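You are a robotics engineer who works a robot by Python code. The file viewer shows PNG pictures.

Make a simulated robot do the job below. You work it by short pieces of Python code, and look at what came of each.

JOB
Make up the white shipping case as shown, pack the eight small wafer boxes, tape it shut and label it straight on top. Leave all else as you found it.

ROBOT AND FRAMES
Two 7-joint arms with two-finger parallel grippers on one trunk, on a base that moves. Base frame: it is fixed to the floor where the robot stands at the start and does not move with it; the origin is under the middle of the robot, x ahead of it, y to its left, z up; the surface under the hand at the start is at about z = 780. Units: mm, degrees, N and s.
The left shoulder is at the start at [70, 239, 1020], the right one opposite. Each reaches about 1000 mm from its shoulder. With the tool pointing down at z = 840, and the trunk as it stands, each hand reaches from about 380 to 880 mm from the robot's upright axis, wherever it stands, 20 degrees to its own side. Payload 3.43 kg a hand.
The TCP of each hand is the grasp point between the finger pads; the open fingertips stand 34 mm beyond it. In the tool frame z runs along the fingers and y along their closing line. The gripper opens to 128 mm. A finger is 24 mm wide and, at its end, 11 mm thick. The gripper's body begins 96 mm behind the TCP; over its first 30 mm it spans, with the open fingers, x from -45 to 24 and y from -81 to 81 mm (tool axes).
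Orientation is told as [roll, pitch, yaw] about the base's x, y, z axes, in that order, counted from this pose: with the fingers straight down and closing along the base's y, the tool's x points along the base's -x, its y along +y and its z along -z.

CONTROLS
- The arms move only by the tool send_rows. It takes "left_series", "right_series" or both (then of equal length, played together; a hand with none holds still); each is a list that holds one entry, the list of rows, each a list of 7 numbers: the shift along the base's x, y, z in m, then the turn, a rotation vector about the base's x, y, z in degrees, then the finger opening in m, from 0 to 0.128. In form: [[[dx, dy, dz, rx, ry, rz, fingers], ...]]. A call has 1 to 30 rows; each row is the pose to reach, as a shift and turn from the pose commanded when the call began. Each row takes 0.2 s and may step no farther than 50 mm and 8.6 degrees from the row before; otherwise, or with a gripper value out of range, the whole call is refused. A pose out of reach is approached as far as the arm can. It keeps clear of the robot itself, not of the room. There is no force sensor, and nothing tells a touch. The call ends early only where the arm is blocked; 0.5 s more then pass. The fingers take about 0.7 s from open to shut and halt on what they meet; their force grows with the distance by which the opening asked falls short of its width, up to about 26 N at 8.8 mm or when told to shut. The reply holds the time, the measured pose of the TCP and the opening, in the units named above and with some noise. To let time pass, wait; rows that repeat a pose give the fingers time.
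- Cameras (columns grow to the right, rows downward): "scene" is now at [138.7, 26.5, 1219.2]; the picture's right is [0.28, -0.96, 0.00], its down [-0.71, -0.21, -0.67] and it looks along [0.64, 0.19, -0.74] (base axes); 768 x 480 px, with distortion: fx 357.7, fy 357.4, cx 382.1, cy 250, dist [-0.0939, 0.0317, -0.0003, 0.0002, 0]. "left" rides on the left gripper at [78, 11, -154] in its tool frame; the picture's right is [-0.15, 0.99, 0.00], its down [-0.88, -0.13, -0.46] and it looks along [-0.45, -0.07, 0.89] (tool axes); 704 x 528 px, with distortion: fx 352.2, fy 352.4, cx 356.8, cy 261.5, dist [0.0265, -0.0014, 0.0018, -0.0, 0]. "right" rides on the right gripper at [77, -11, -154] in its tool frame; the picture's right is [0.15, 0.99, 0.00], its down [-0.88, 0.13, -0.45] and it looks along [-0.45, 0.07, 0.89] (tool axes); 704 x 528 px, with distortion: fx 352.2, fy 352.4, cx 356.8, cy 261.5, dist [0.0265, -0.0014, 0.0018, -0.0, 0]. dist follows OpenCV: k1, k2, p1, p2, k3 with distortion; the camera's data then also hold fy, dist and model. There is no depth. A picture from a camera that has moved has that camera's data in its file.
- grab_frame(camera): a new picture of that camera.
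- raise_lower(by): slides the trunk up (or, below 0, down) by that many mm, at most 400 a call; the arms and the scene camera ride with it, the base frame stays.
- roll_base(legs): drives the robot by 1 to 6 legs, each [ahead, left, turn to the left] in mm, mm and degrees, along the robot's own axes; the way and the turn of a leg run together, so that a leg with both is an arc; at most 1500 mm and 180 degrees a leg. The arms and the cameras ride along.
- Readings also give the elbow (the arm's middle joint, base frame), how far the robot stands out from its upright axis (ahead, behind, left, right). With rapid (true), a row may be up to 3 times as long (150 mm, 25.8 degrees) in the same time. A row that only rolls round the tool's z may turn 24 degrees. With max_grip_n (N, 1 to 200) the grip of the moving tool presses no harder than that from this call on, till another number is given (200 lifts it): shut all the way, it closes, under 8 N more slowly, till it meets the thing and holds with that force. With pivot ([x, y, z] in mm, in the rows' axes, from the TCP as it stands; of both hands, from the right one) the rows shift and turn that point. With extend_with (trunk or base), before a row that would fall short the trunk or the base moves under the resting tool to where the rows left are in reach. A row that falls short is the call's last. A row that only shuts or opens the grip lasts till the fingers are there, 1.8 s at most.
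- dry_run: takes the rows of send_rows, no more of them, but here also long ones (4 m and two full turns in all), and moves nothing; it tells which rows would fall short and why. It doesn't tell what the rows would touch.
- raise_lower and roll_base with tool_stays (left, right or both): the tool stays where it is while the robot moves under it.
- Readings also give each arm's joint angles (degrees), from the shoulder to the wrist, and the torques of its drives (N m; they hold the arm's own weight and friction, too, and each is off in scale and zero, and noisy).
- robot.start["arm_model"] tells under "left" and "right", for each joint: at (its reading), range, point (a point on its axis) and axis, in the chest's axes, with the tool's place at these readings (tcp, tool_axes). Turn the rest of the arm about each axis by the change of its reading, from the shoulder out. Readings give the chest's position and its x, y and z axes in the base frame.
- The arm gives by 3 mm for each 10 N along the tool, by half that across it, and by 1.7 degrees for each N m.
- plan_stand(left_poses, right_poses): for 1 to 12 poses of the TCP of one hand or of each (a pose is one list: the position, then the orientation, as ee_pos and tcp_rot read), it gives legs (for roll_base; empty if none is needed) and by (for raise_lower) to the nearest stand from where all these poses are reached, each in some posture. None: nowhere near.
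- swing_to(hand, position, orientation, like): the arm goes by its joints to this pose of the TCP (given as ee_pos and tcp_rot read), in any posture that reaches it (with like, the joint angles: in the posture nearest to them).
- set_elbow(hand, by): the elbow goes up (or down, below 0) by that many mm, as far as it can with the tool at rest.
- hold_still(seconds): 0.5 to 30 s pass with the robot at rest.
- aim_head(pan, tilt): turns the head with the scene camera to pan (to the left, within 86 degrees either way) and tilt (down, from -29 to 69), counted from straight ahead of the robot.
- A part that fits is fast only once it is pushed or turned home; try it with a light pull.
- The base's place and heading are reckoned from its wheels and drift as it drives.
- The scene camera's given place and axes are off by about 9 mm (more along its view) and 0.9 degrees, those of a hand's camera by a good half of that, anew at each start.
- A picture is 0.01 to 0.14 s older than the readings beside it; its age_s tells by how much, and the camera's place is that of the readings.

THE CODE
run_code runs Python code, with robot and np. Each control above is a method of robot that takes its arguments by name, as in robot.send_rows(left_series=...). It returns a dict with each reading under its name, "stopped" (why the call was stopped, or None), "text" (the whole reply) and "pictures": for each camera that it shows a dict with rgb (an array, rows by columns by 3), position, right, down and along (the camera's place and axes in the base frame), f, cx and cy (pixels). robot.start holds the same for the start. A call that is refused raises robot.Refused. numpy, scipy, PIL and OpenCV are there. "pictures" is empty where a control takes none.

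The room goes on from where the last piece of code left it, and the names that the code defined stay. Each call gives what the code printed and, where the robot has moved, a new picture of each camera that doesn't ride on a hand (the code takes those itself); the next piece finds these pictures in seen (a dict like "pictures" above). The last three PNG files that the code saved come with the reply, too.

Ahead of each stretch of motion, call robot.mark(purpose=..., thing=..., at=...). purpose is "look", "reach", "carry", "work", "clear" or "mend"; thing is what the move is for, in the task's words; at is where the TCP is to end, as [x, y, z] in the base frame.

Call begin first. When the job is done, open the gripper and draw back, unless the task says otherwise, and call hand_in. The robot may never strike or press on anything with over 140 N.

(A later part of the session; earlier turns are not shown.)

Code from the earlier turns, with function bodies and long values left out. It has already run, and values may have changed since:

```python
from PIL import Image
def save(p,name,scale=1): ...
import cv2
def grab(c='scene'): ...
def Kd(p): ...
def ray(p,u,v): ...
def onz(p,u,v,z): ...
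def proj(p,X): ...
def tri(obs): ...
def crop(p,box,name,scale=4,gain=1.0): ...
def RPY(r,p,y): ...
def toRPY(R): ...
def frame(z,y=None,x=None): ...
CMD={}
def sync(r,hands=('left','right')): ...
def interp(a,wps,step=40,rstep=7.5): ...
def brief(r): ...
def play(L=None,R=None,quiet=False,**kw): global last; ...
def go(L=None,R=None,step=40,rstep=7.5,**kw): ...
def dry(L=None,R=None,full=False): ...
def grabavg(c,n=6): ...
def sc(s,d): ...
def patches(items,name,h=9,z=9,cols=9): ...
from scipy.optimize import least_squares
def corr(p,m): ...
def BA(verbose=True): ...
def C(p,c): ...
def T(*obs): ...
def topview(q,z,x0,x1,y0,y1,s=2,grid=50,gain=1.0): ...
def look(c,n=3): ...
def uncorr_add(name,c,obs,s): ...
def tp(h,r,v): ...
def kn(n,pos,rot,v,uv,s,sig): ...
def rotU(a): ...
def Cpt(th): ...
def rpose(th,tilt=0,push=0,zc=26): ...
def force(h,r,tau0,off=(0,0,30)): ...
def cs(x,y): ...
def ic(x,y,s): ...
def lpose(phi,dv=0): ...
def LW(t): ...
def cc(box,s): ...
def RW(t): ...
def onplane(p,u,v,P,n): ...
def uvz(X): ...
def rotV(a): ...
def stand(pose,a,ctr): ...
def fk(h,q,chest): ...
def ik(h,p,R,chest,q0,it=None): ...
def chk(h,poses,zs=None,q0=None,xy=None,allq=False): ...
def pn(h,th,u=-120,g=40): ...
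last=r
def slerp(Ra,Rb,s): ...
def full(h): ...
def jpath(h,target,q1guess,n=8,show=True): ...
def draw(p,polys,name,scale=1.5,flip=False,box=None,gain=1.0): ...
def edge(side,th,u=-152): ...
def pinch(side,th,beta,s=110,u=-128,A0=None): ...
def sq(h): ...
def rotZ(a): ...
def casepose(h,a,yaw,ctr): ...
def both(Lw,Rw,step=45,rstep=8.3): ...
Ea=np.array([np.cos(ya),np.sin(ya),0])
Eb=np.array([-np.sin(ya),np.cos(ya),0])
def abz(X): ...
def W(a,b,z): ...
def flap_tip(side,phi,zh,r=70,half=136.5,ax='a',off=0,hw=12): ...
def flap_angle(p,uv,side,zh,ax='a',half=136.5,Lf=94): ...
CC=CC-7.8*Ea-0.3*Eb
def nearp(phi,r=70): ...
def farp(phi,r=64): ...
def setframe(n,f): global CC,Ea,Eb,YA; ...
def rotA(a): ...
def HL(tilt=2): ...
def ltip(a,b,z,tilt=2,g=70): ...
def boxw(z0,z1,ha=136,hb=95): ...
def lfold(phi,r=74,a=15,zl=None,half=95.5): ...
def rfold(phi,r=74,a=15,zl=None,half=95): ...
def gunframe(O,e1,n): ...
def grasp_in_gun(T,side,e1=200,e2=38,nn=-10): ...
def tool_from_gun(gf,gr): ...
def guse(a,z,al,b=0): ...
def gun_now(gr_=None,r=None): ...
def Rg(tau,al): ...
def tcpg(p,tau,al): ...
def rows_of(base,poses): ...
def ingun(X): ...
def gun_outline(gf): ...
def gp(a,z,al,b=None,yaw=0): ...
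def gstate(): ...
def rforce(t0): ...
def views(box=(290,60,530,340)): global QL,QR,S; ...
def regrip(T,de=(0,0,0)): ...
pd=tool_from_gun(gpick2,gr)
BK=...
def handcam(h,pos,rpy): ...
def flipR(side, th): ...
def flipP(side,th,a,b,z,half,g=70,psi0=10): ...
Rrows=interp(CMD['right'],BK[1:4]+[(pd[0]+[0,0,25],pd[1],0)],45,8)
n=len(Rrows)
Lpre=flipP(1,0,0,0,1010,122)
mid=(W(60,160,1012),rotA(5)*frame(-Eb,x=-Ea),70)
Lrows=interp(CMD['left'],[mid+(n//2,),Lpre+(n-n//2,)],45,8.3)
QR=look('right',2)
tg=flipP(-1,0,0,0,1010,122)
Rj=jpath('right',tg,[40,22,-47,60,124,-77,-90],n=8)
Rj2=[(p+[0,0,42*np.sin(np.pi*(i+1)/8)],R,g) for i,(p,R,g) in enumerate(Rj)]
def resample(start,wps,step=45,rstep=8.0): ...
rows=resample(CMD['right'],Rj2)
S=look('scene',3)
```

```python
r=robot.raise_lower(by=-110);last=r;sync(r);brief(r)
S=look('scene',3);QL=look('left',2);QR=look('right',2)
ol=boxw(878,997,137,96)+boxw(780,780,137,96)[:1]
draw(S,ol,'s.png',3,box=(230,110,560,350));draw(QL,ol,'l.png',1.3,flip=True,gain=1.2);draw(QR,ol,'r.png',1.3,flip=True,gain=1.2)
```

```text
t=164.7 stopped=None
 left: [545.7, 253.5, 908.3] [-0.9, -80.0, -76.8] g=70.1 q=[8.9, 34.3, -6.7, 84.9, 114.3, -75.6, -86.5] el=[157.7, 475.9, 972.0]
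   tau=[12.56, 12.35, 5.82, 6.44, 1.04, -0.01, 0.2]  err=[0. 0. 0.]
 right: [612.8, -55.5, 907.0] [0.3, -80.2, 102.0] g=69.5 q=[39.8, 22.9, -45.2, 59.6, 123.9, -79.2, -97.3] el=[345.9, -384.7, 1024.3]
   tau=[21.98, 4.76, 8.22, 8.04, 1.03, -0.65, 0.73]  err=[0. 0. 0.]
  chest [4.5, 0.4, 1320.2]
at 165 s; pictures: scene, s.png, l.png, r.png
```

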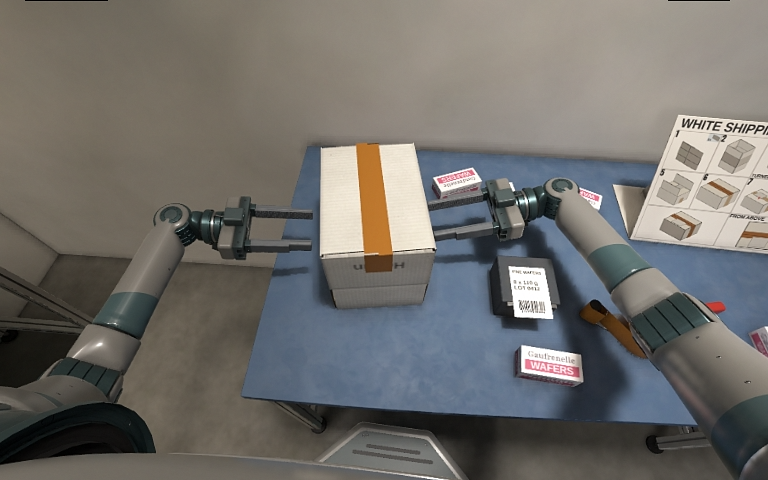

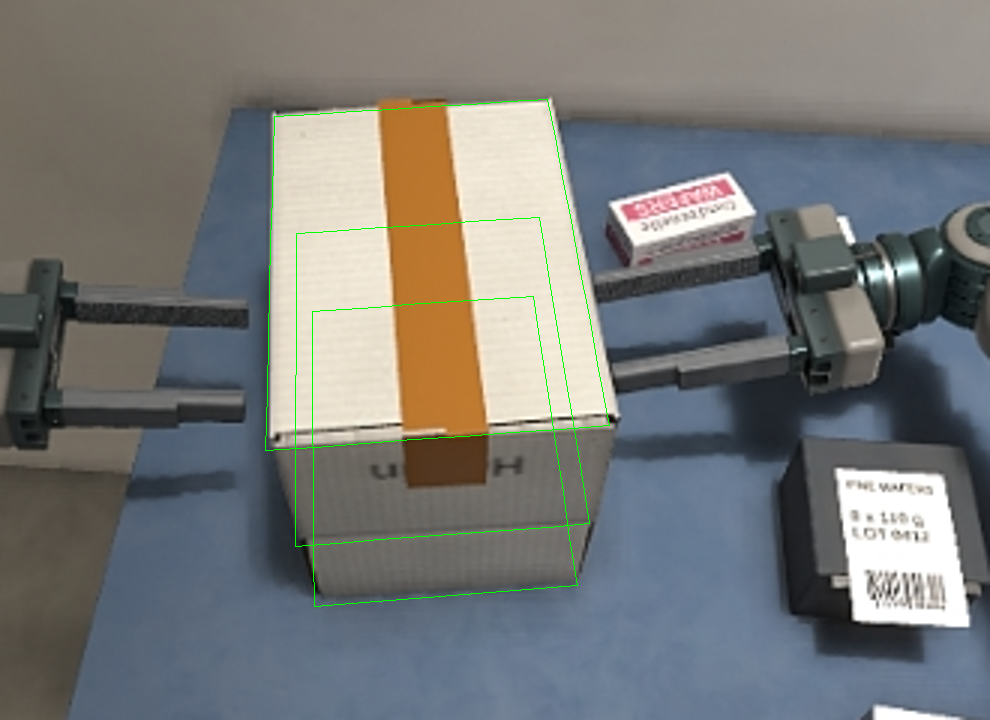

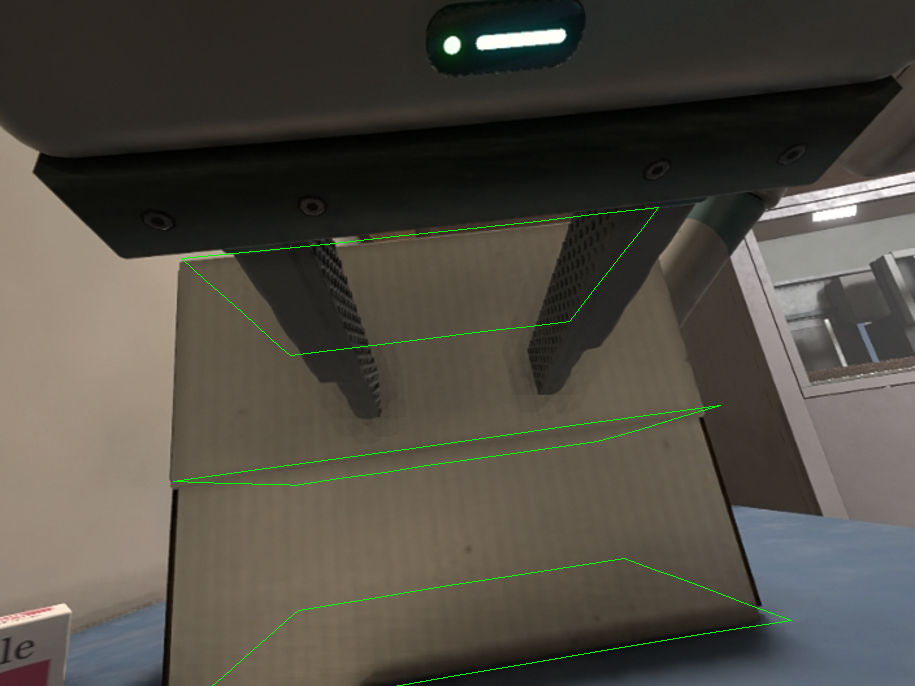

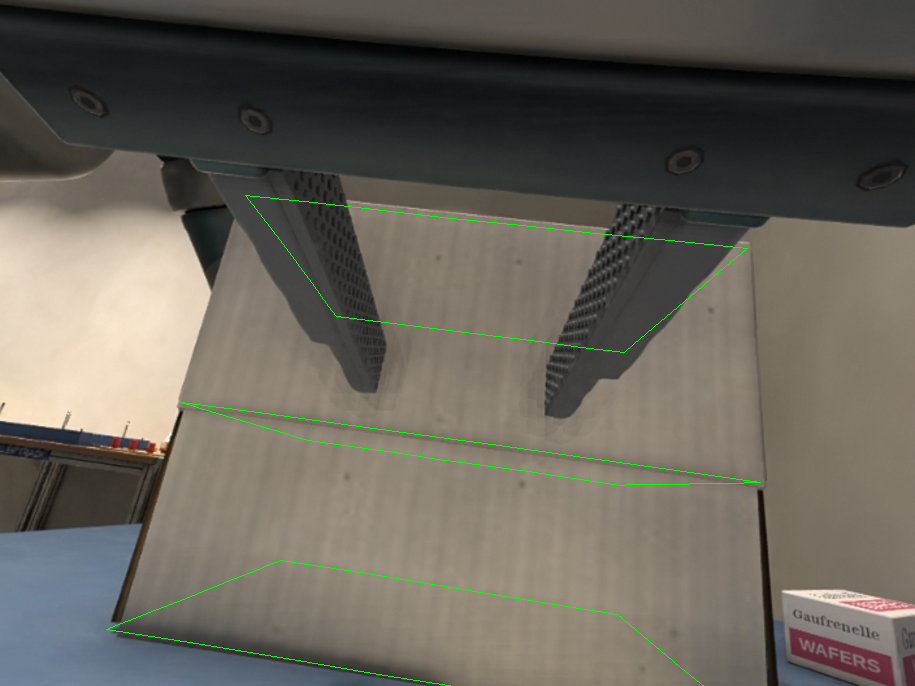

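```python
CC0,YA0=CC.copy(),YA
setframe(W(-137+2,-4,0),W(137+2,-0.5,0))
tL=last['left_joint torques'];tR=last['right_joint torques']
robot.mark(purpose='reach',thing='white shipping case',at=list(np.round(flipP(-1,0,0,0,900,92.5)[0])))
go(L=[flipP(1,0,0,0,900,101)+(1,),flipP(1,0,0,0,900,92.5)+(2,)],R=[flipP(-1,0,0,0,900,101)+(1,),flipP(-1,0,0,0,900,92.5)+(2,)])
for h,t0 in (('left',tL),('right',tR)):
    print(h,'err abz',np.round(abz(last[h+'_ee_pos'])-abz(CMD[h][0]),1),'F',np.round(force(h,last,t0),1))
QL=look('left',2);QR=look('right',2)
ol=boxw(875,997,137,96)+boxw(780,780,137,96)[:1]
draw(QL,ol,'l.png',1.3,flip=True,gain=1.2);draw(QR,ol,'r.png',1.3,flip=True,gain=1.2)
```

```text
frame [583.18  96.67   0.  ] 12.79836446832476 274.0223531028079
t=165.6 stopped=None
 left: [555.1, 228.0, 904.0] [1.3, -80.0, -78.6] g=70.1 q=[9.6, 32.0, -8.1, 85.8, 111.8, -73.2, -85.6] el=[162.1, 463.9, 968.3]
   tau=[14.65, 5.59, 2.3, 9.02, 1.57, 0.19, 0.2]  err=[ 0.3  6.4 -1.9]
 right: [614.2, -34.0, 907.3] [0.8, -80.3, 101.9] g=69.9 q=[40.0, 21.0, -45.4, 59.3, 122.7, -78.3, -96.6] el=[350.8, -369.4, 1022.6]
   tau=[20.84, -4.31, 6.17, 10.75, 1.56, -0.59, 0.63]  err=[ 2.7 -5.8  1.4]
 left joints allow a turn about the tool's z of: [90.0, -290.0] | right joints allow a turn about the tool's z of: [280.0, -80.0] chest [4.5, 0.5, 1320.2]
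left err abz [ 1.7  6.2 -1.9] F [  3.7 -13.2  -0.1]
right err abz [ 1.3 -6.2  1.4] F [-2.2 12.4 -0.1]
at 166 s; pictures: scene, l.png, r.png
```

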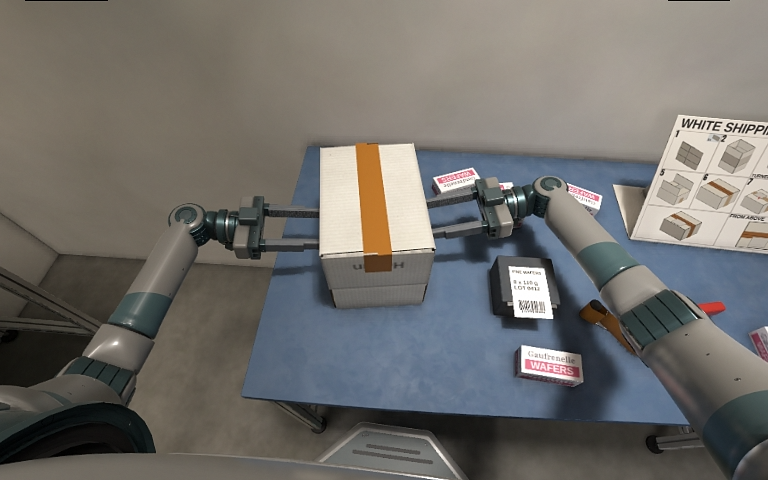

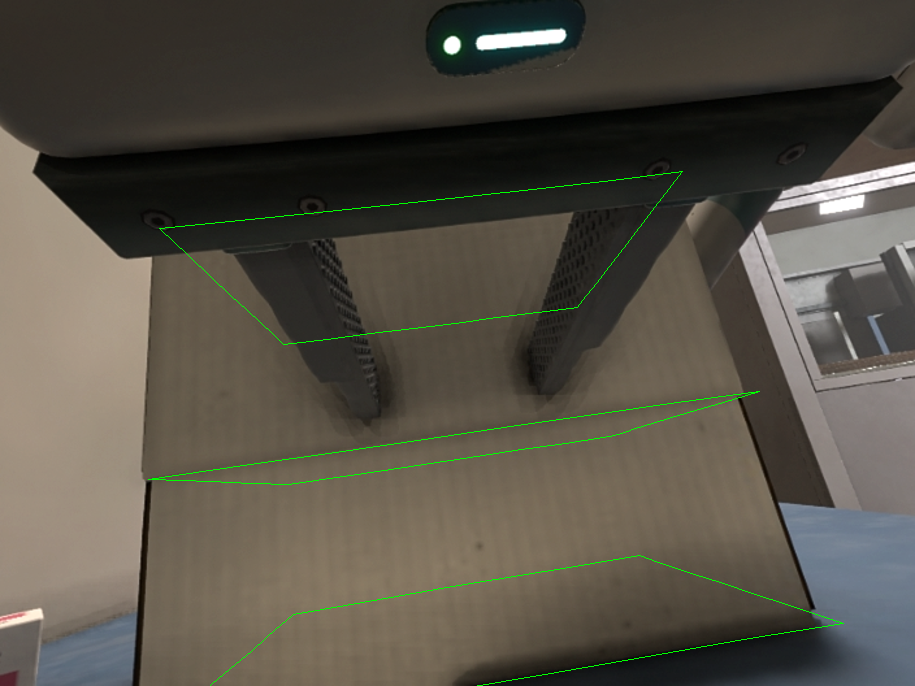

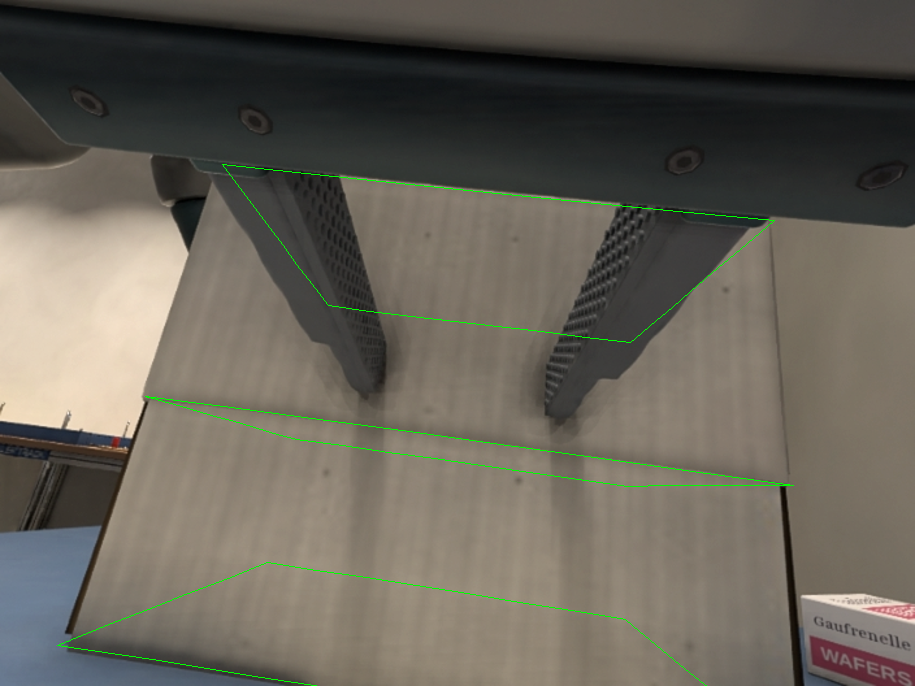

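```python
robot.mark(purpose='carry',thing='white shipping case',at=list(np.round(flipP(-1,180,0,0,877,92.5)[0])))
ths=[0,0,3,9]+list(np.linspace(17,171,20))+[177,180,180]
def depth(t):
    c,s=np.cos(np.radians(t)),np.sin(np.radians(t));return 137*s+(120*c if c>0 else -97*c)
zs=[915,935,952,966]+[max(780+depth(t)+22,np.interp(t,[17,45,90,135,171],[978,986,982,970,926])) for t in ths[4:-3]]+[912,900,892]
print(np.round([z-780-depth(t) for t,z in zip(ths,zs)]))
Lr=[list(flipP(1,t,0,0,z,92.5)) for t,z in zip(ths,zs)];Rr=[list(flipP(-1,t,0,0,z,92.5)) for t,z in zip(ths,zs)]
r=robot.dry_run(left_series=[rows_of(CMD['left'],Lr)],right_series=[rows_of(CMD['right'],Rr)]);print(r['text'])
print(max(np.degrees((b_[1]*a_[1].inv()).magnitude()) for a_,b_ in zip(Lr[:-1],Lr[1:])))
```

```text
[15. 35. 45. 46. 43. 34. 27. 24. 23. 25. 30. 38. 50. 65. 51. 39. 31. 26.
 24. 22. 22. 22. 23. 29. 28. 23. 15.]
every row is in reach
8.226792241654485
at 166 s; pictures: scene
```

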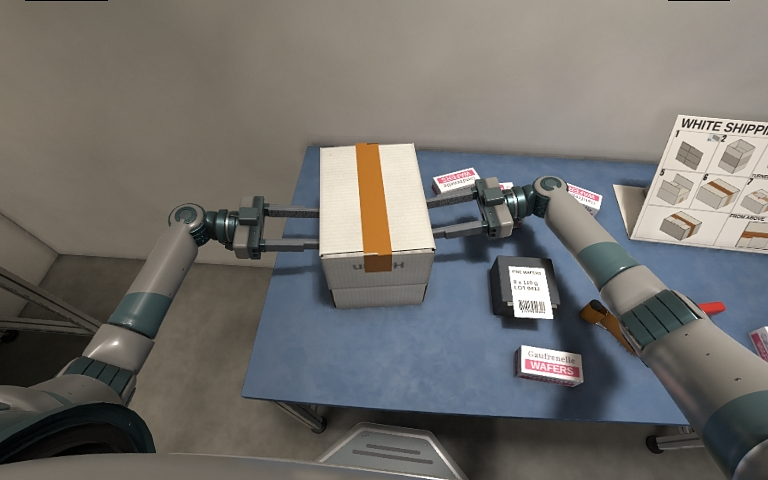

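```python
play(Lr[:2],Rr[:2])
for h,t0 in (('left',tL),('right',tR)):
    print(h,'err abz',np.round(abz(last[h+'_ee_pos'])-abz(CMD[h][0]),1),'F',np.round(force(h,last,t0),1))
QR=look('right',1);ol=boxw(910,1032,137,96)+boxw(815,815,137,96)[:1];draw(QR,ol,'r.png',1.0,flip=True,gain=1.2)
```

```text
t=166.5 stopped=None
 left: [555.7, 227.0, 938.9] [1.1, -79.9, -78.2] g=70.1 q=[9.7, 33.6, -7.3, 90.8, 111.8, -72.2, -80.4] el=[165.5, 474.4, 970.7]
   tau=[14.9, 6.18, 2.64, 9.64, 1.84, 0.23, 0.21]  err=[ 0.9  5.4 -2. ]
 right: [615.0, -33.3, 940.1] [0.9, -80.0, 101.7] g=69.9 q=[40.5, 22.8, -44.6, 65.3, 122.4, -77.1, -91.3] el=[352.2, -383.0, 1026.8]
   tau=[21.25, -5.18, 5.64, 12.04, 1.92, -0.26, 0.82]  err=[ 3.5 -5.1 -0.8]
 left joints allow a turn about the tool's z of: [90.0, -280.0] | right joints allow a turn about the tool's z of: [280.0, -80.0] chest [5.0, 0.4, 1320.1]
left err abz [ 2.1  5.1 -2. ] F [  3.3 -13.    1.1]
right err abz [ 2.2 -5.7 -0.8] F [-2.  15.4  0.7]
at 167 s; pictures: scene, r.png
```

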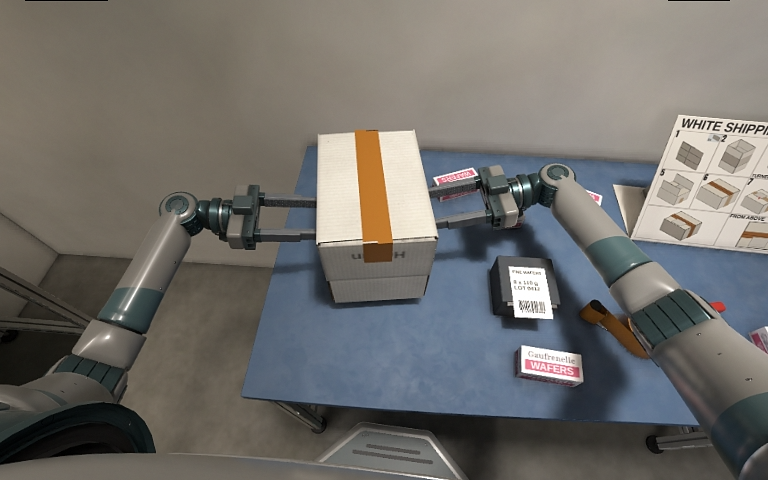

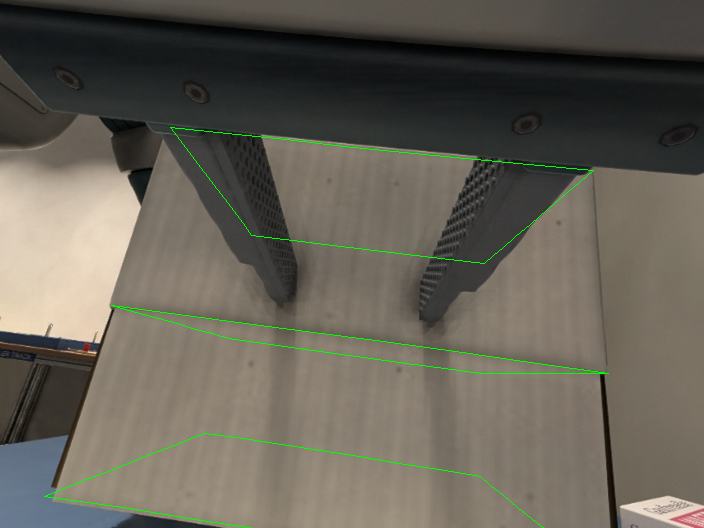

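```python
play(Lr[2:],Rr[2:])
for h,t0 in (('left',tL),('right',tR)):
    print(h,'err abz',np.round(abz(last[h+'_ee_pos'])-abz(CMD[h][0]),1))
S=look('scene',3);QL=look('left',2);QR=look('right',2)
ol=boxw(795,917,137,97)+boxw(1012,1012,137,96)[:1]
draw(S,ol,'s.png',3,box=(230,110,560,350));draw(QL,ol,'l.png',1.2,gain=1.2);draw(QR,ol,'r.png',1.2,gain=1.2)
```

```text
t=172.2 stopped=None
 left: [553.9, 228.3, 896.5] [0.0, 79.9, 102.9] g=70.3 q=[21.1, 50.2, -43.9, 85.2, 143.0, -52.6, 76.5] el=[198.0, 555.6, 1056.8]
   tau=[16.29, 7.1, 7.03, 8.14, 1.41, -0.12, 0.27]  err=[-0.9  6.7 -1.4]
 right: [612.9, -33.4, 897.2] [-0.5, 79.7, -78.0] g=69.8 q=[47.0, 24.9, -65.1, 57.7, 139.6, -71.2, 75.4] el=[373.7, -394.0, 1056.0]
   tau=[21.94, -4.97, 8.02, 10.75, 1.68, -0.85, 0.79]  err=[ 1.4 -5.2 -0.7]
 left joints allow a turn about the tool's z of: [270.0, -110.0] | right joints allow a turn about the tool's z of: [100.0, -260.0] chest [5.0, 0.8, 1320.2]
left err abz [ 0.6  6.8 -1.4]
right err abz [ 0.2 -5.4 -0.7]
at 172 s; pictures: scene, s.png, l.png, r.png
```

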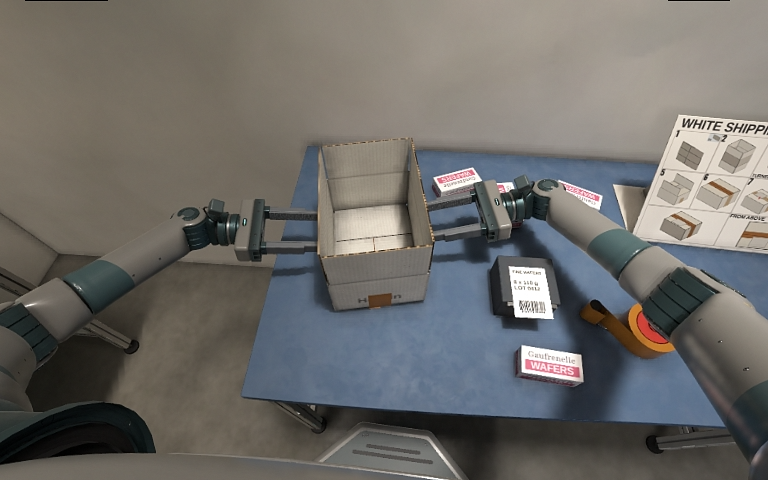

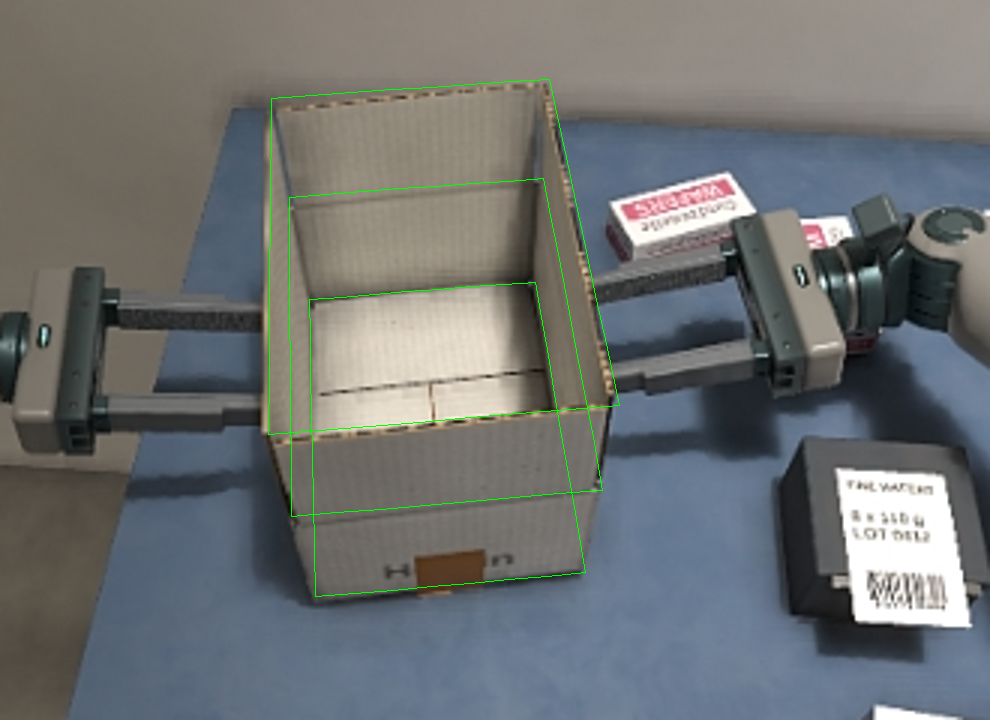

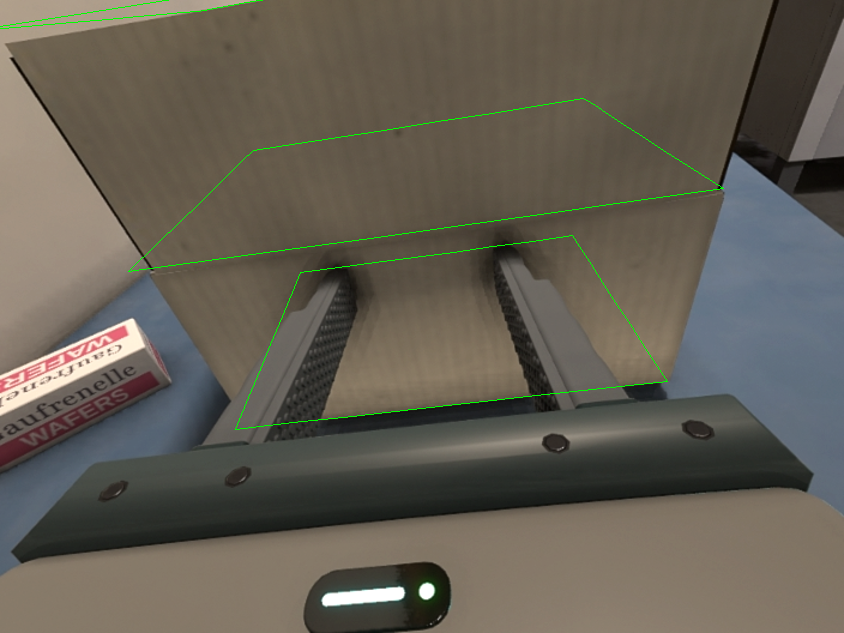

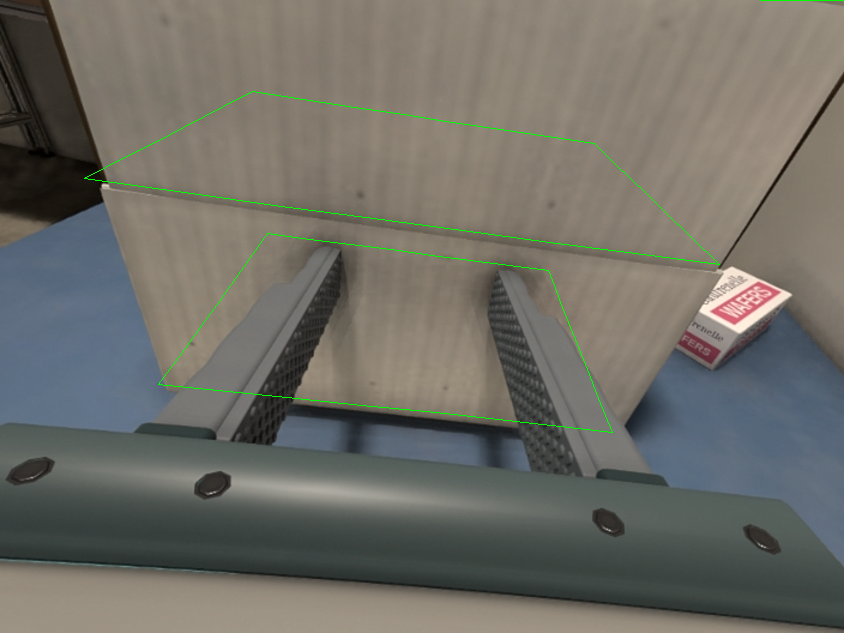

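```python
go(L=[flipP(1,180,0,0,883,92.5)+(1,),flipP(1,180,0,0,878,92.5)+(1,)],R=[flipP(-1,180,0,0,883,92.5)+(1,),flipP(-1,180,0,0,878,92.5)+(1,)],quiet=True)
print(last['left_ee_pos'],last['right_ee_pos'])
robot.mark(purpose='clear',thing='white shipping case',at=list(np.round(flipP(-1,180,0,0,900,128)[0])))
go(L=[flipP(1,180,0,0,878,102)+(1,),flipP(1,180,0,0,900,128)+(1,)],R=[flipP(-1,180,0,0,878,102)+(1,),flipP(-1,180,0,0,900,128)+(1,)])
S=look('scene',4);QL=look('left',2);QR=look('right',2)
ol=boxw(780,902,137,97)+boxw(997,997,137,96)[:1]
draw(S,ol,'s.png',3,box=(230,110,560,350));draw(QL,ol,'l.png',1.2,gain=1.2);draw(QR,ol,'r.png',1.2,gain=1.2)
```

```text
[554.1, 227.5, 885.7] [614.0, -34.6, 883.7]
t=175.0 stopped=None
 left: [547.4, 255.4, 905.7] [-0.5, 80.1, 102.8] g=70.4 q=[19.4, 52.6, -41.6, 85.2, 144.5, -55.0, 75.7] el=[184.3, 565.8, 1062.5]
   tau=[13.21, 15.55, 8.6, 4.92, 0.99, -0.18, 0.18]  err=[ 0.5 -0.8 -0.2]
 right: [621.0, -62.7, 904.9] [-1.0, 79.8, -78.1] g=69.8 q=[47.5, 26.6, -63.6, 56.6, 139.8, -74.4, 75.4] el=[369.9, -404.5, 1064.2]
   tau=[23.22, 5.1, 9.33, 6.74, 1.2, -0.63, 0.71]  err=[ 1.6  0.1 -1. ]
 left joints allow a turn about the tool's z of: [270.0, -110.0] | right joints allow a turn about the tool's z of: [100.0, -250.0] chest [4.4, 1.6, 1319.0]
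at 175 s; pictures: scene, s.png, l.png, r.png
```

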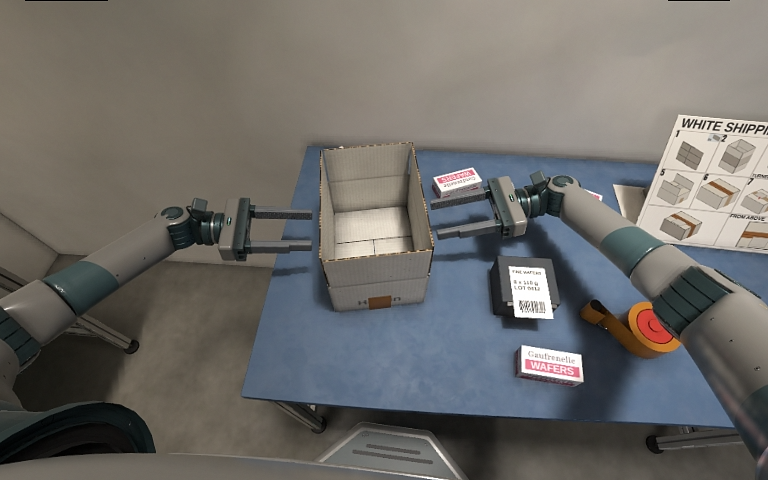

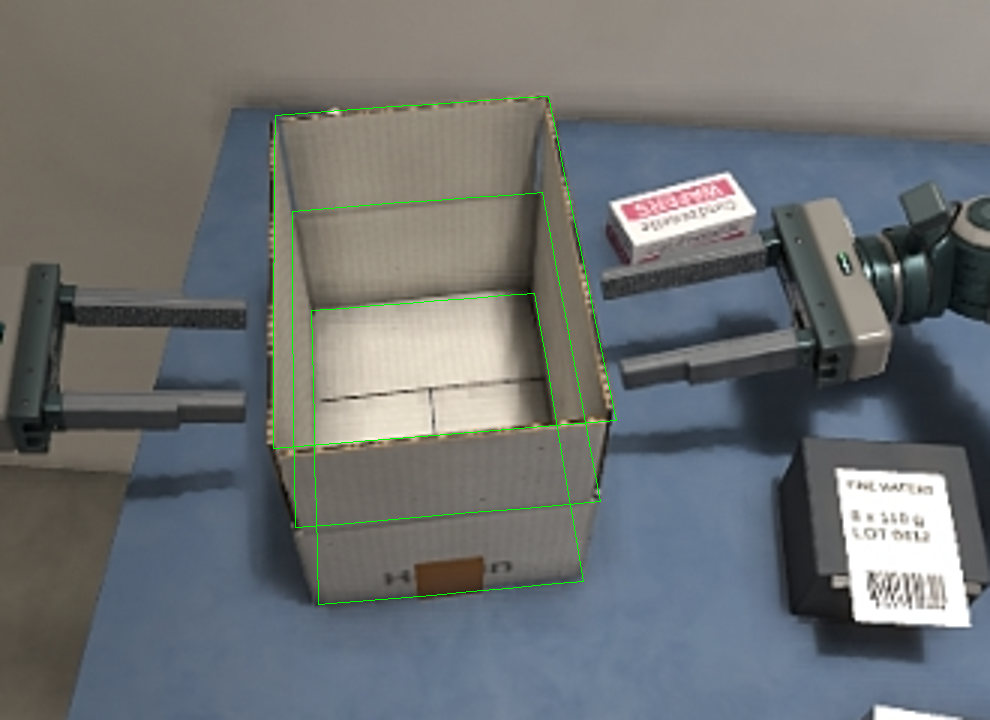

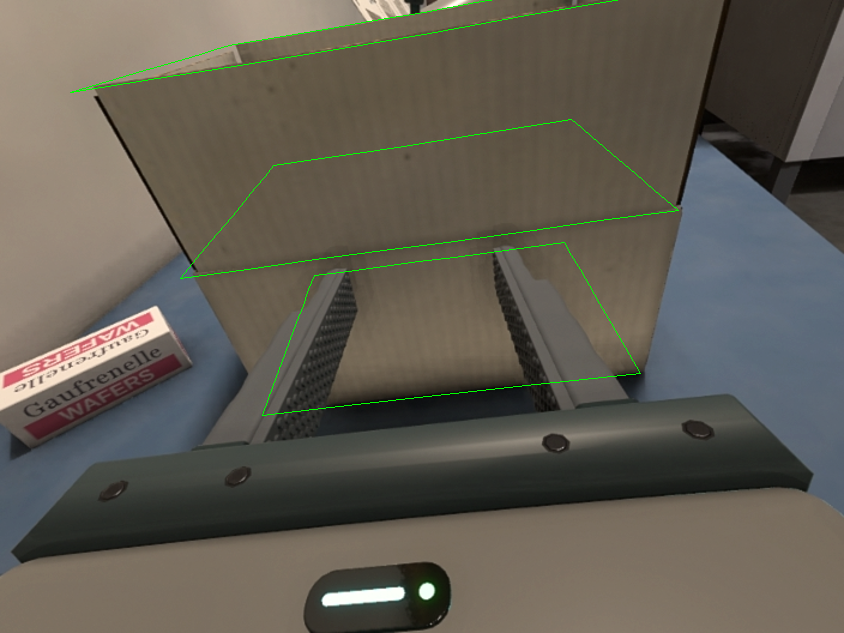

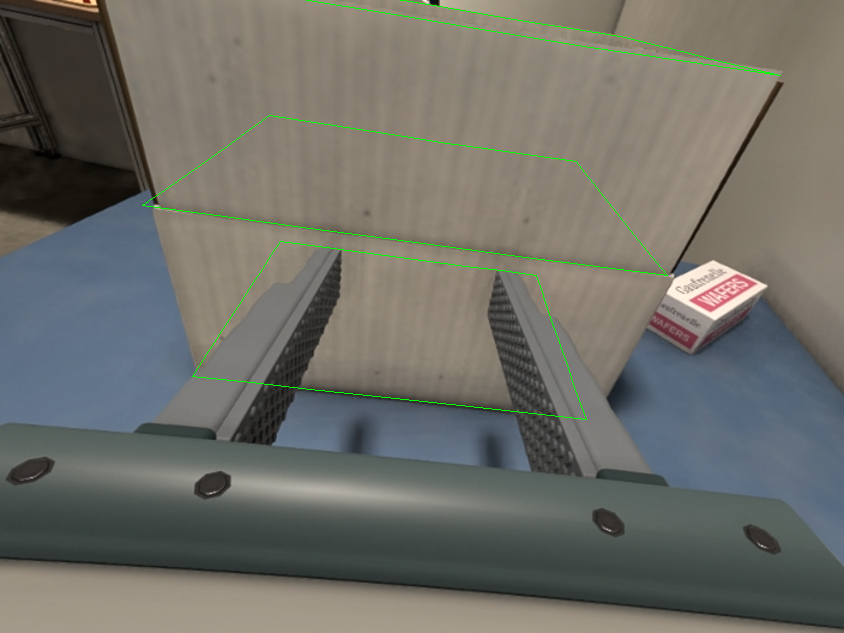

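```python
from scipy.spatial import ConvexHull
from scipy.ndimage import map_coordinates
DIM=np.array([117.,53.,41.])
def bcorners(x,y,yaw,dim=None,z0=780):
    d=DIM if dim is None else dim;c,s=np.cos(np.radians(yaw)),np.sin(np.radians(yaw))
    return np.array([[x+c*u*d[0]/2-s*v*d[1]/2,y+s*u*d[0]/2+c*v*d[1]/2,z0+w*d[2]] for w in (0,1) for u,v in ((-1,-1),(1,-1),(1,1),(-1,1))])
def bout(x,y,yaw,dim=None,z0=780):
    P=bcorners(x,y,yaw,dim,z0);return [P[[0,1,2,3,0]],P[[4,5,6,7,4]]]+[P[[i,i+4]] for i in range(4)]
def edge_meas(p,P,k):
    uv=proj(p,P);hv=ConvexHull(uv).vertices;cen=uv.mean(0);img=p['rgb'].astype(float);out=[]
    for i,j in zip(hv,np.roll(hv,-1)):
        L_=np.linalg.norm(uv[j]-uv[i])
        for s in np.linspace(.12,.88,int(np.clip(L_/3,3,20))):
            X=P[i]+(P[j]-P[i])*s;u=proj(p,np.array([X,X+(P[j]-P[i])*.02]));t=u[1]-u[0];t/=np.linalg.norm(t);n=np.array([t[1],-t[0]])
            if n@(u[0]-cen)<0:n=-n
            ss=np.arange(-k-2,k+2.01,.25);pts=u[0]+ss[:,None]*n
            if pts.min()<2 or pts[:,0].max()>img.shape[1]-3 or pts[:,1].max()>img.shape[0]-3: continue
            pr=np.stack([map_coordinates(img[...,c],[pts[:,1],pts[:,0]],order=1) for c in range(3)],1)
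            bl=(pr[:,2]-pr[:,0])/(pr.sum(1)/3+10)
            if bl[-4:].mean()<0.25 or bl[:4].mean()>0.2: continue
            m=np.where(bl<0.2)[0].max()
            g=np.linalg.norm(np.diff(pr,axis=0),axis=1);lo,hi=max(0,m-9),min(len(g),m+6)
            m2=lo+g[lo:hi].argmax();lo,hi=max(0,m2-4),min(len(g),m2+5)
            e=((ss[lo:hi]+.125)*g[lo:hi]**2).sum()/(g[lo:hi]**2).sum()
            out.append((i,j,s,n,u[0]+e*n))
    return out
def fitbox(ps,x0,dims=False,ks=(12,7,4,3),z0=780,show=True):
    x=np.r_[x0,DIM] if dims else np.array(x0,float)
    mk=lambda x:bcorners(x[0],x[1],x[2],x[3:6] if dims else None,z0)
    for k in ks:
        M=[edge_meas(p,mk(x),k) for p in ps]
        def f(x):
            P=mk(x);r=[]
            for p,m in zip(ps,M):
                if not m: continue
                uv=proj(p,np.array([P[i]+(P[j]-P[i])*s for i,j,s,n,e in m]));r+=[(u-e[4])@e[3] for u,e in zip(uv,m)]
            return np.r_[r,(x[:3]-x0)*0.01]
        s=least_squares(f,x,loss='soft_l1',f_scale=.7);x=s.x
    if show: print('fit',np.round(x,1),'n',[len(m) for m in M],'med res',round(float(np.median(np.abs(s.fun))),2))
    return x
def showbox(items,name,size=330):
    im=Image.new('RGB',(size*min(4,len(items)),size*((len(items)+3)//4)))
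    for i,(p,x) in enumerate(items):
        d=x[3:6] if len(x)>3 else None
        uv=proj(p,bcorners(*x[:3],d));c=(uv.min(0)+uv.max(0))/2;h=int((uv.max(0)-uv.min(0)).max()/2*1.3+4)
        box=(int(c[0])-h,int(c[1])-h,int(c[0])+h,int(c[1])+h);draw(p,bout(*x[:3],d),'/tmp/_t.png',size/(2*h),box=box)
        im.paste(Image.open('/tmp/_t.png'),((i%4)*size,(i//4)*size))
    im.save(name)
for u,v in ((0,394),(157,307),(172,328),(20,422)): print('L',onz(QL,u/1.2,v/1.2,821))
for u,v in ((715,262),(768,286),(703,322)): print('R',onz(QR,u/1.2,v/1.2,821))
for u,v in ((433,178),(474,168),(482,180),(441,191),(521,346),(582,355),(584,379),(521,370)): print('S',onz(S,u,v,821))
```

```text
L [877.31 249.43 821.  ]
L [828.72 144.77 821.  ]
L [790.15 172.72 821.  ]
L [831.7  270.52 821.  ]
R [869.16 265.41 821.  ]
R [909.66 235.58 821.  ]
R [824.15 136.37 821.  ]
S [811.95 -24.87 821.  ]
S [ 863.65 -132.71  821.  ]
S [ 821.6  -153.03  821.  ]
S [768.72 -47.48 821.  ]
S [ 383.75 -221.38  821.  ]
S [ 378.46 -341.06  821.  ]
S [ 331.8  -338.03  821.  ]
S [ 336.33 -218.5   821.  ]
at 175 s; pictures: none, as the robot has not moved
```

```python
b1=fitbox([QL,QR],[845,203,66],dims=True,ks=(20,12,7,4,3))
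b1L=fitbox([QL],b1[:3],dims=True);b1R=fitbox([QR],b1[:3],dims=True)
b2=fitbox([S],[816,-89,-64],dims=True,ks=(3,2,2));b5=fitbox([S],[357,-280,87],dims=True,ks=(3,2,2))
showbox([(QL,b1),(QR,b1),(S,b2),(S,b5)],'b.png')
```

```text
fit [846.1 203.7  51.9 100.9  60.  352.9] n [0, 17] med res 0.1
fit [846.1 203.7  51.9 116.2  62.9 347.4] n [0] med res 0.0
fit [851.  207.   51.3 112.   56.  493.9] n [32] med res 0.1
fit [818.6 -88.1 -62.9 116.7  50.5  41.1] n [25] med res 0.12
fit [ 354.3 -282.7   86.9  130.9   48.3   52.9] n [40] med res 0.12
at 175 s; pictures: _t.png, b.png
```

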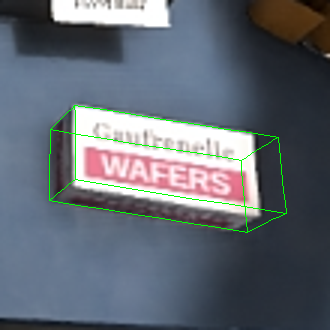

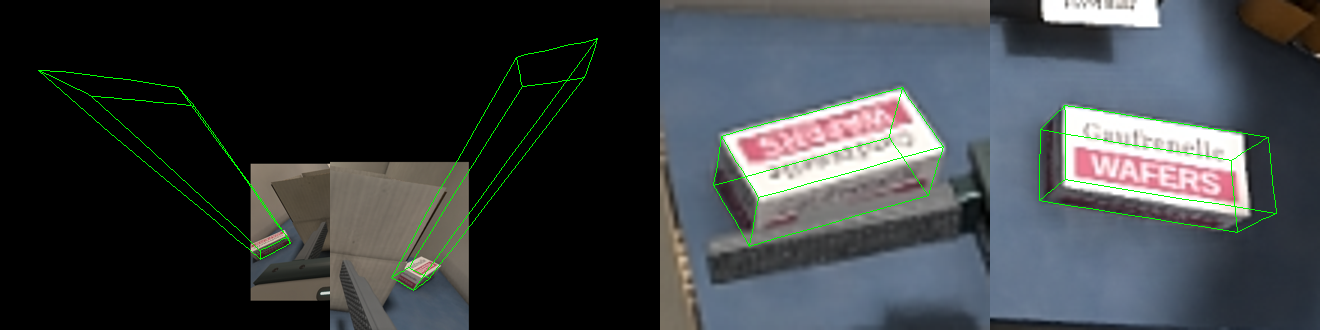

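```python
crop(QL,(0,240,180,390),'l.png',6,1.1);crop(QR,(520,200,660,310),'r.png',7,1.0);crop(S,(500,330,600,400),'s.png',9,1.0)
```

```text
at 175 s; pictures: l.png, r.png, s.png
```

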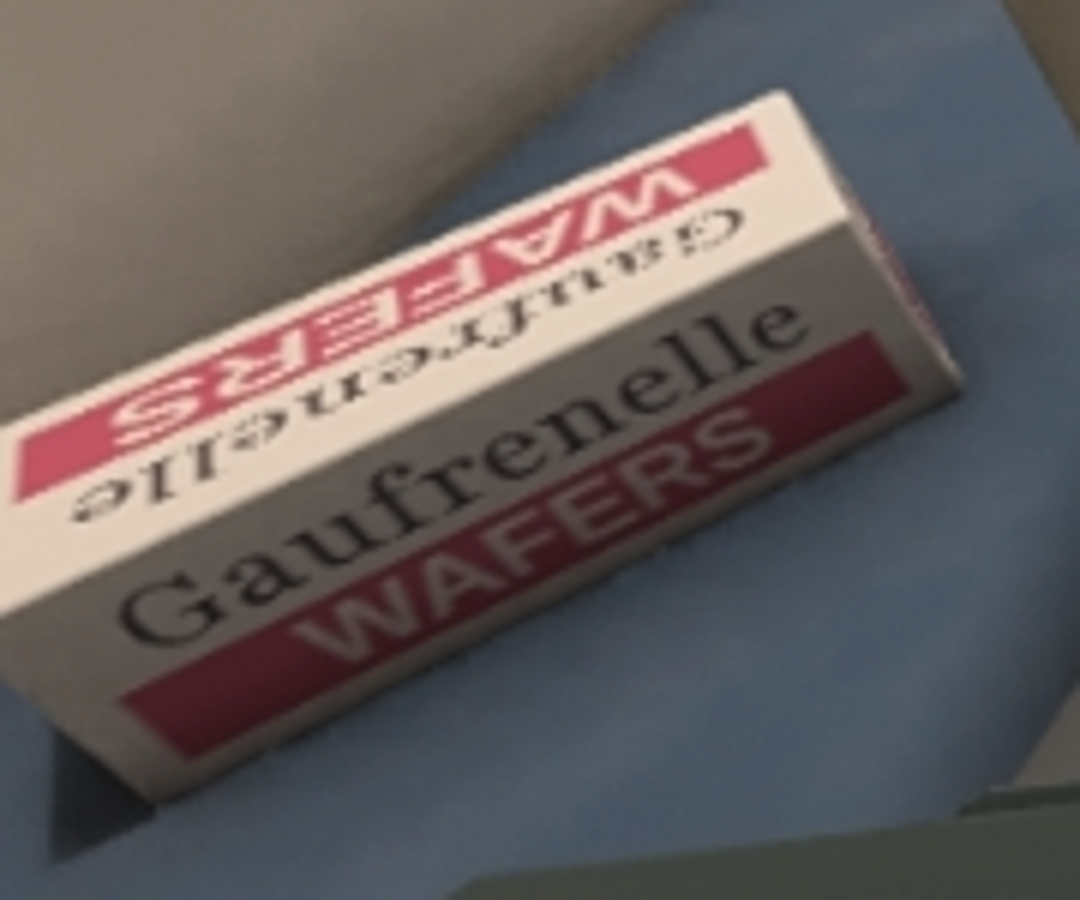

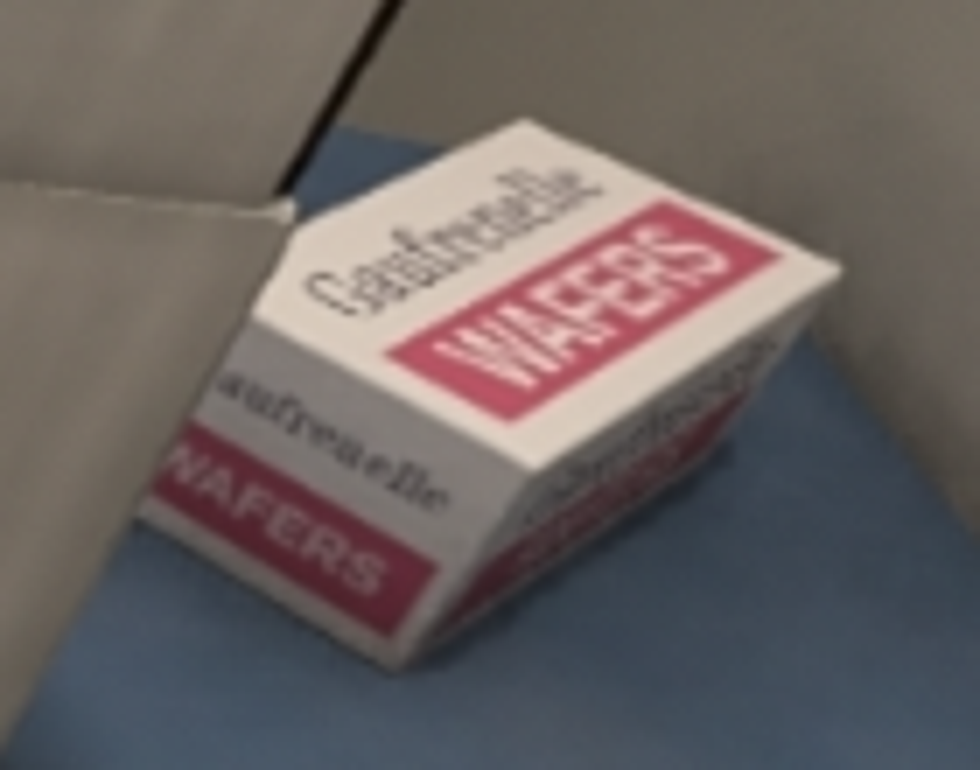

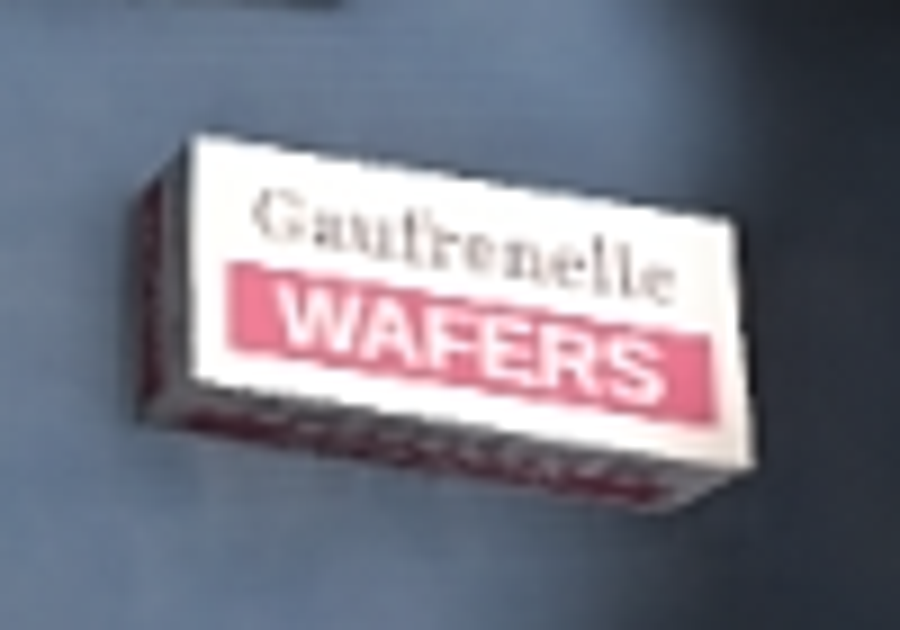

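```python
def uvc(x,y,box,s): return np.array([box[0]+(x+.5)/s-.5,box[1]+(y+.5)/s-.5])
def fitc(obs,x0,dims=True):
    def f(x):
        P=bcorners(x[0],x[1],x[2],x[3:6] if dims else None);return np.concatenate([proj(p,P[[i]])[0]-uv for p,i,uv in obs])
    s=least_squares(f,np.r_[x0,DIM] if dims else x0);print(np.round(s.x,1),'rms',round(float(np.sqrt(np.mean(s.fun**2))),2));return s.x
bl,br,bs=(0,240),(520,200),(500,330)
# yaw ~52: u along (0.6,0.8); v=+1 -> left/near side
oL=[(QL,4,uvc(783,88,bl,6)),(QL,7,uvc(850,218,bl,6)),(QL,3,uvc(964,388,bl,6)),(QL,2,uvc(158,806,bl,6))]
oR=[(QR,4,uvc(533,469,br,7)),(QR,5,uvc(843,268,br,7)),(QR,6,uvc(525,117,br,7)),(QR,0,uvc(398,673,br,7)),(QR,3,uvc(133,517,br,7))]
fitc(oL,[846,204,52]);fitc(oR,[846,204,52]);b1=fitc(oL+oR,[846,204,52])
oS=[(S,5,uvc(190,136,bs,9)),(S,6,uvc(191,378,bs,9)),(S,7,uvc(753,468,bs,9)),(S,4,uvc(733,218,bs,9)),(S,2,uvc(143,424,bs,9)),(S,3,uvc(660,514,bs,9)),(S,1,uvc(130,200,bs,9))]
b5=fitc(oS,[357,-280,87])
```

```text
[850.2 203.1  51.  117.3  55.3  39.4] rms 0.08
[854.7 206.9  52.9 118.   47.   40.5] rms 1.64
[851.8 203.5  52.4 117.9  49.2  40.5] rms 2.15
[ 356.2 -278.    87.   117.1   52.9   42.6] rms 0.41
at 175 s; pictures: none, as the robot has not moved
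```

```python
from scipy import ndimage as ndi
def topfit(p,x0,zt=821,thr=None,show=True,R_=85):
    s=3;g=np.arange(-R_,R_,1/s);c,sn=np.cos(np.radians(x0[2])),np.sin(np.radians(x0[2]))
    U,V=np.meshgrid(g,g[int(20*s):-int(20*s)])
    X=x0[0]+c*U-sn*V;Y=x0[1]+sn*U+c*V
    uv=proj(p,np.c_[X.ravel(),Y.ravel(),np.full(X.size,zt)]).reshape(X.shape+(2,)).astype(np.float32)
    a=cv2.remap(p['rgb'],uv[...,0],uv[...,1],cv2.INTER_CUBIC);r=a[...,0].astype(float)
    core=(np.abs(U)<45)&(np.abs(V)<18);top=np.percentile(r[core],70)
    m=r>(thr or .76)*top
    m=ndi.binary_opening(ndi.binary_fill_holes(ndi.binary_closing(m,iterations=3)),iterations=6)
    lab,n=ndi.label(m);k=np.bincount(lab[core],minlength=n+1);k[0]=0;m=lab==k.argmax()
    # straight-line fit of the four sides
    rows=np.where(m.sum(1)>60*s)[0];cols=np.where(m.sum(0)>25*s)[0]
    rr=rows[len(rows)//5:-len(rows)//5];cc_=cols[len(cols)//8:-len(cols)//8]
    u0=np.array([U[0,np.where(m[i])[0].min()] for i in rr]);u1=np.array([U[0,np.where(m[i])[0].max()] for i in rr])
    v0=np.array([V[np.where(m[:,j])[0].min(),0] for j in cc_]);v1=np.array([V[np.where(m[:,j])[0].max(),0] for j in cc_])
    k0,k1=np.polyfit(U[0,cc_],v0,1),np.polyfit(U[0,cc_],v1,1);uc=(np.median(u0)+np.median(u1))/2
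    vc=(np.polyval(k0,uc)+np.polyval(k1,uc))/2;dy=np.degrees(np.arctan((k0[0]+k1[0])/2));cd=np.cos(np.radians(dy))
    x=np.array([x0[0]+c*uc-sn*vc,x0[1]+sn*uc+c*vc,x0[2]+dy]);d=((np.median(u1)-np.median(u0))*cd,(np.polyval(k1,uc)-np.polyval(k0,uc))*cd)
    if show: print('topfit',np.round(x,1),'dims',np.round(d,1),'edge angles',np.round(np.degrees([k0[0],k1[0]]),1))
    return x
def topfit2(p,x0,**k): return topfit(p,topfit(p,x0,show=False,**k),**k)
B={}
B[1]=b1[:3];B[2]=topfit2(S,[816,-89,-64]);B[5]=topfit2(S,[357,-280,87])
print('far edge',[np.round(onz(S,u,v,780)) for u,v in ((308,147),(420,150),(560,157))])
robot.mark(purpose='look',thing='small wafer boxes',at=[621,-63,905])
r=robot.aim_head(pan=-48,tilt=48);last=r
S2=look('scene',4);save(S2,'s.png');topview(S2,821,250,950,-1050,-250,s=1.3).save('t.png')
```

```text
topfit [816.9 -88.4 -63.2] dims [117.   54.2] edge angles [ 0.  -0.1]
topfit [ 356.5 -278.3   86.6] dims [116.7  52.8] edge angles [ 0.1 -0.1]
far edge [array([937., 352., 780.]), array([963.,  17., 780.]), array([ 991., -399.,  780.])]
at 177 s; pictures: scene, s.png, t.png
```

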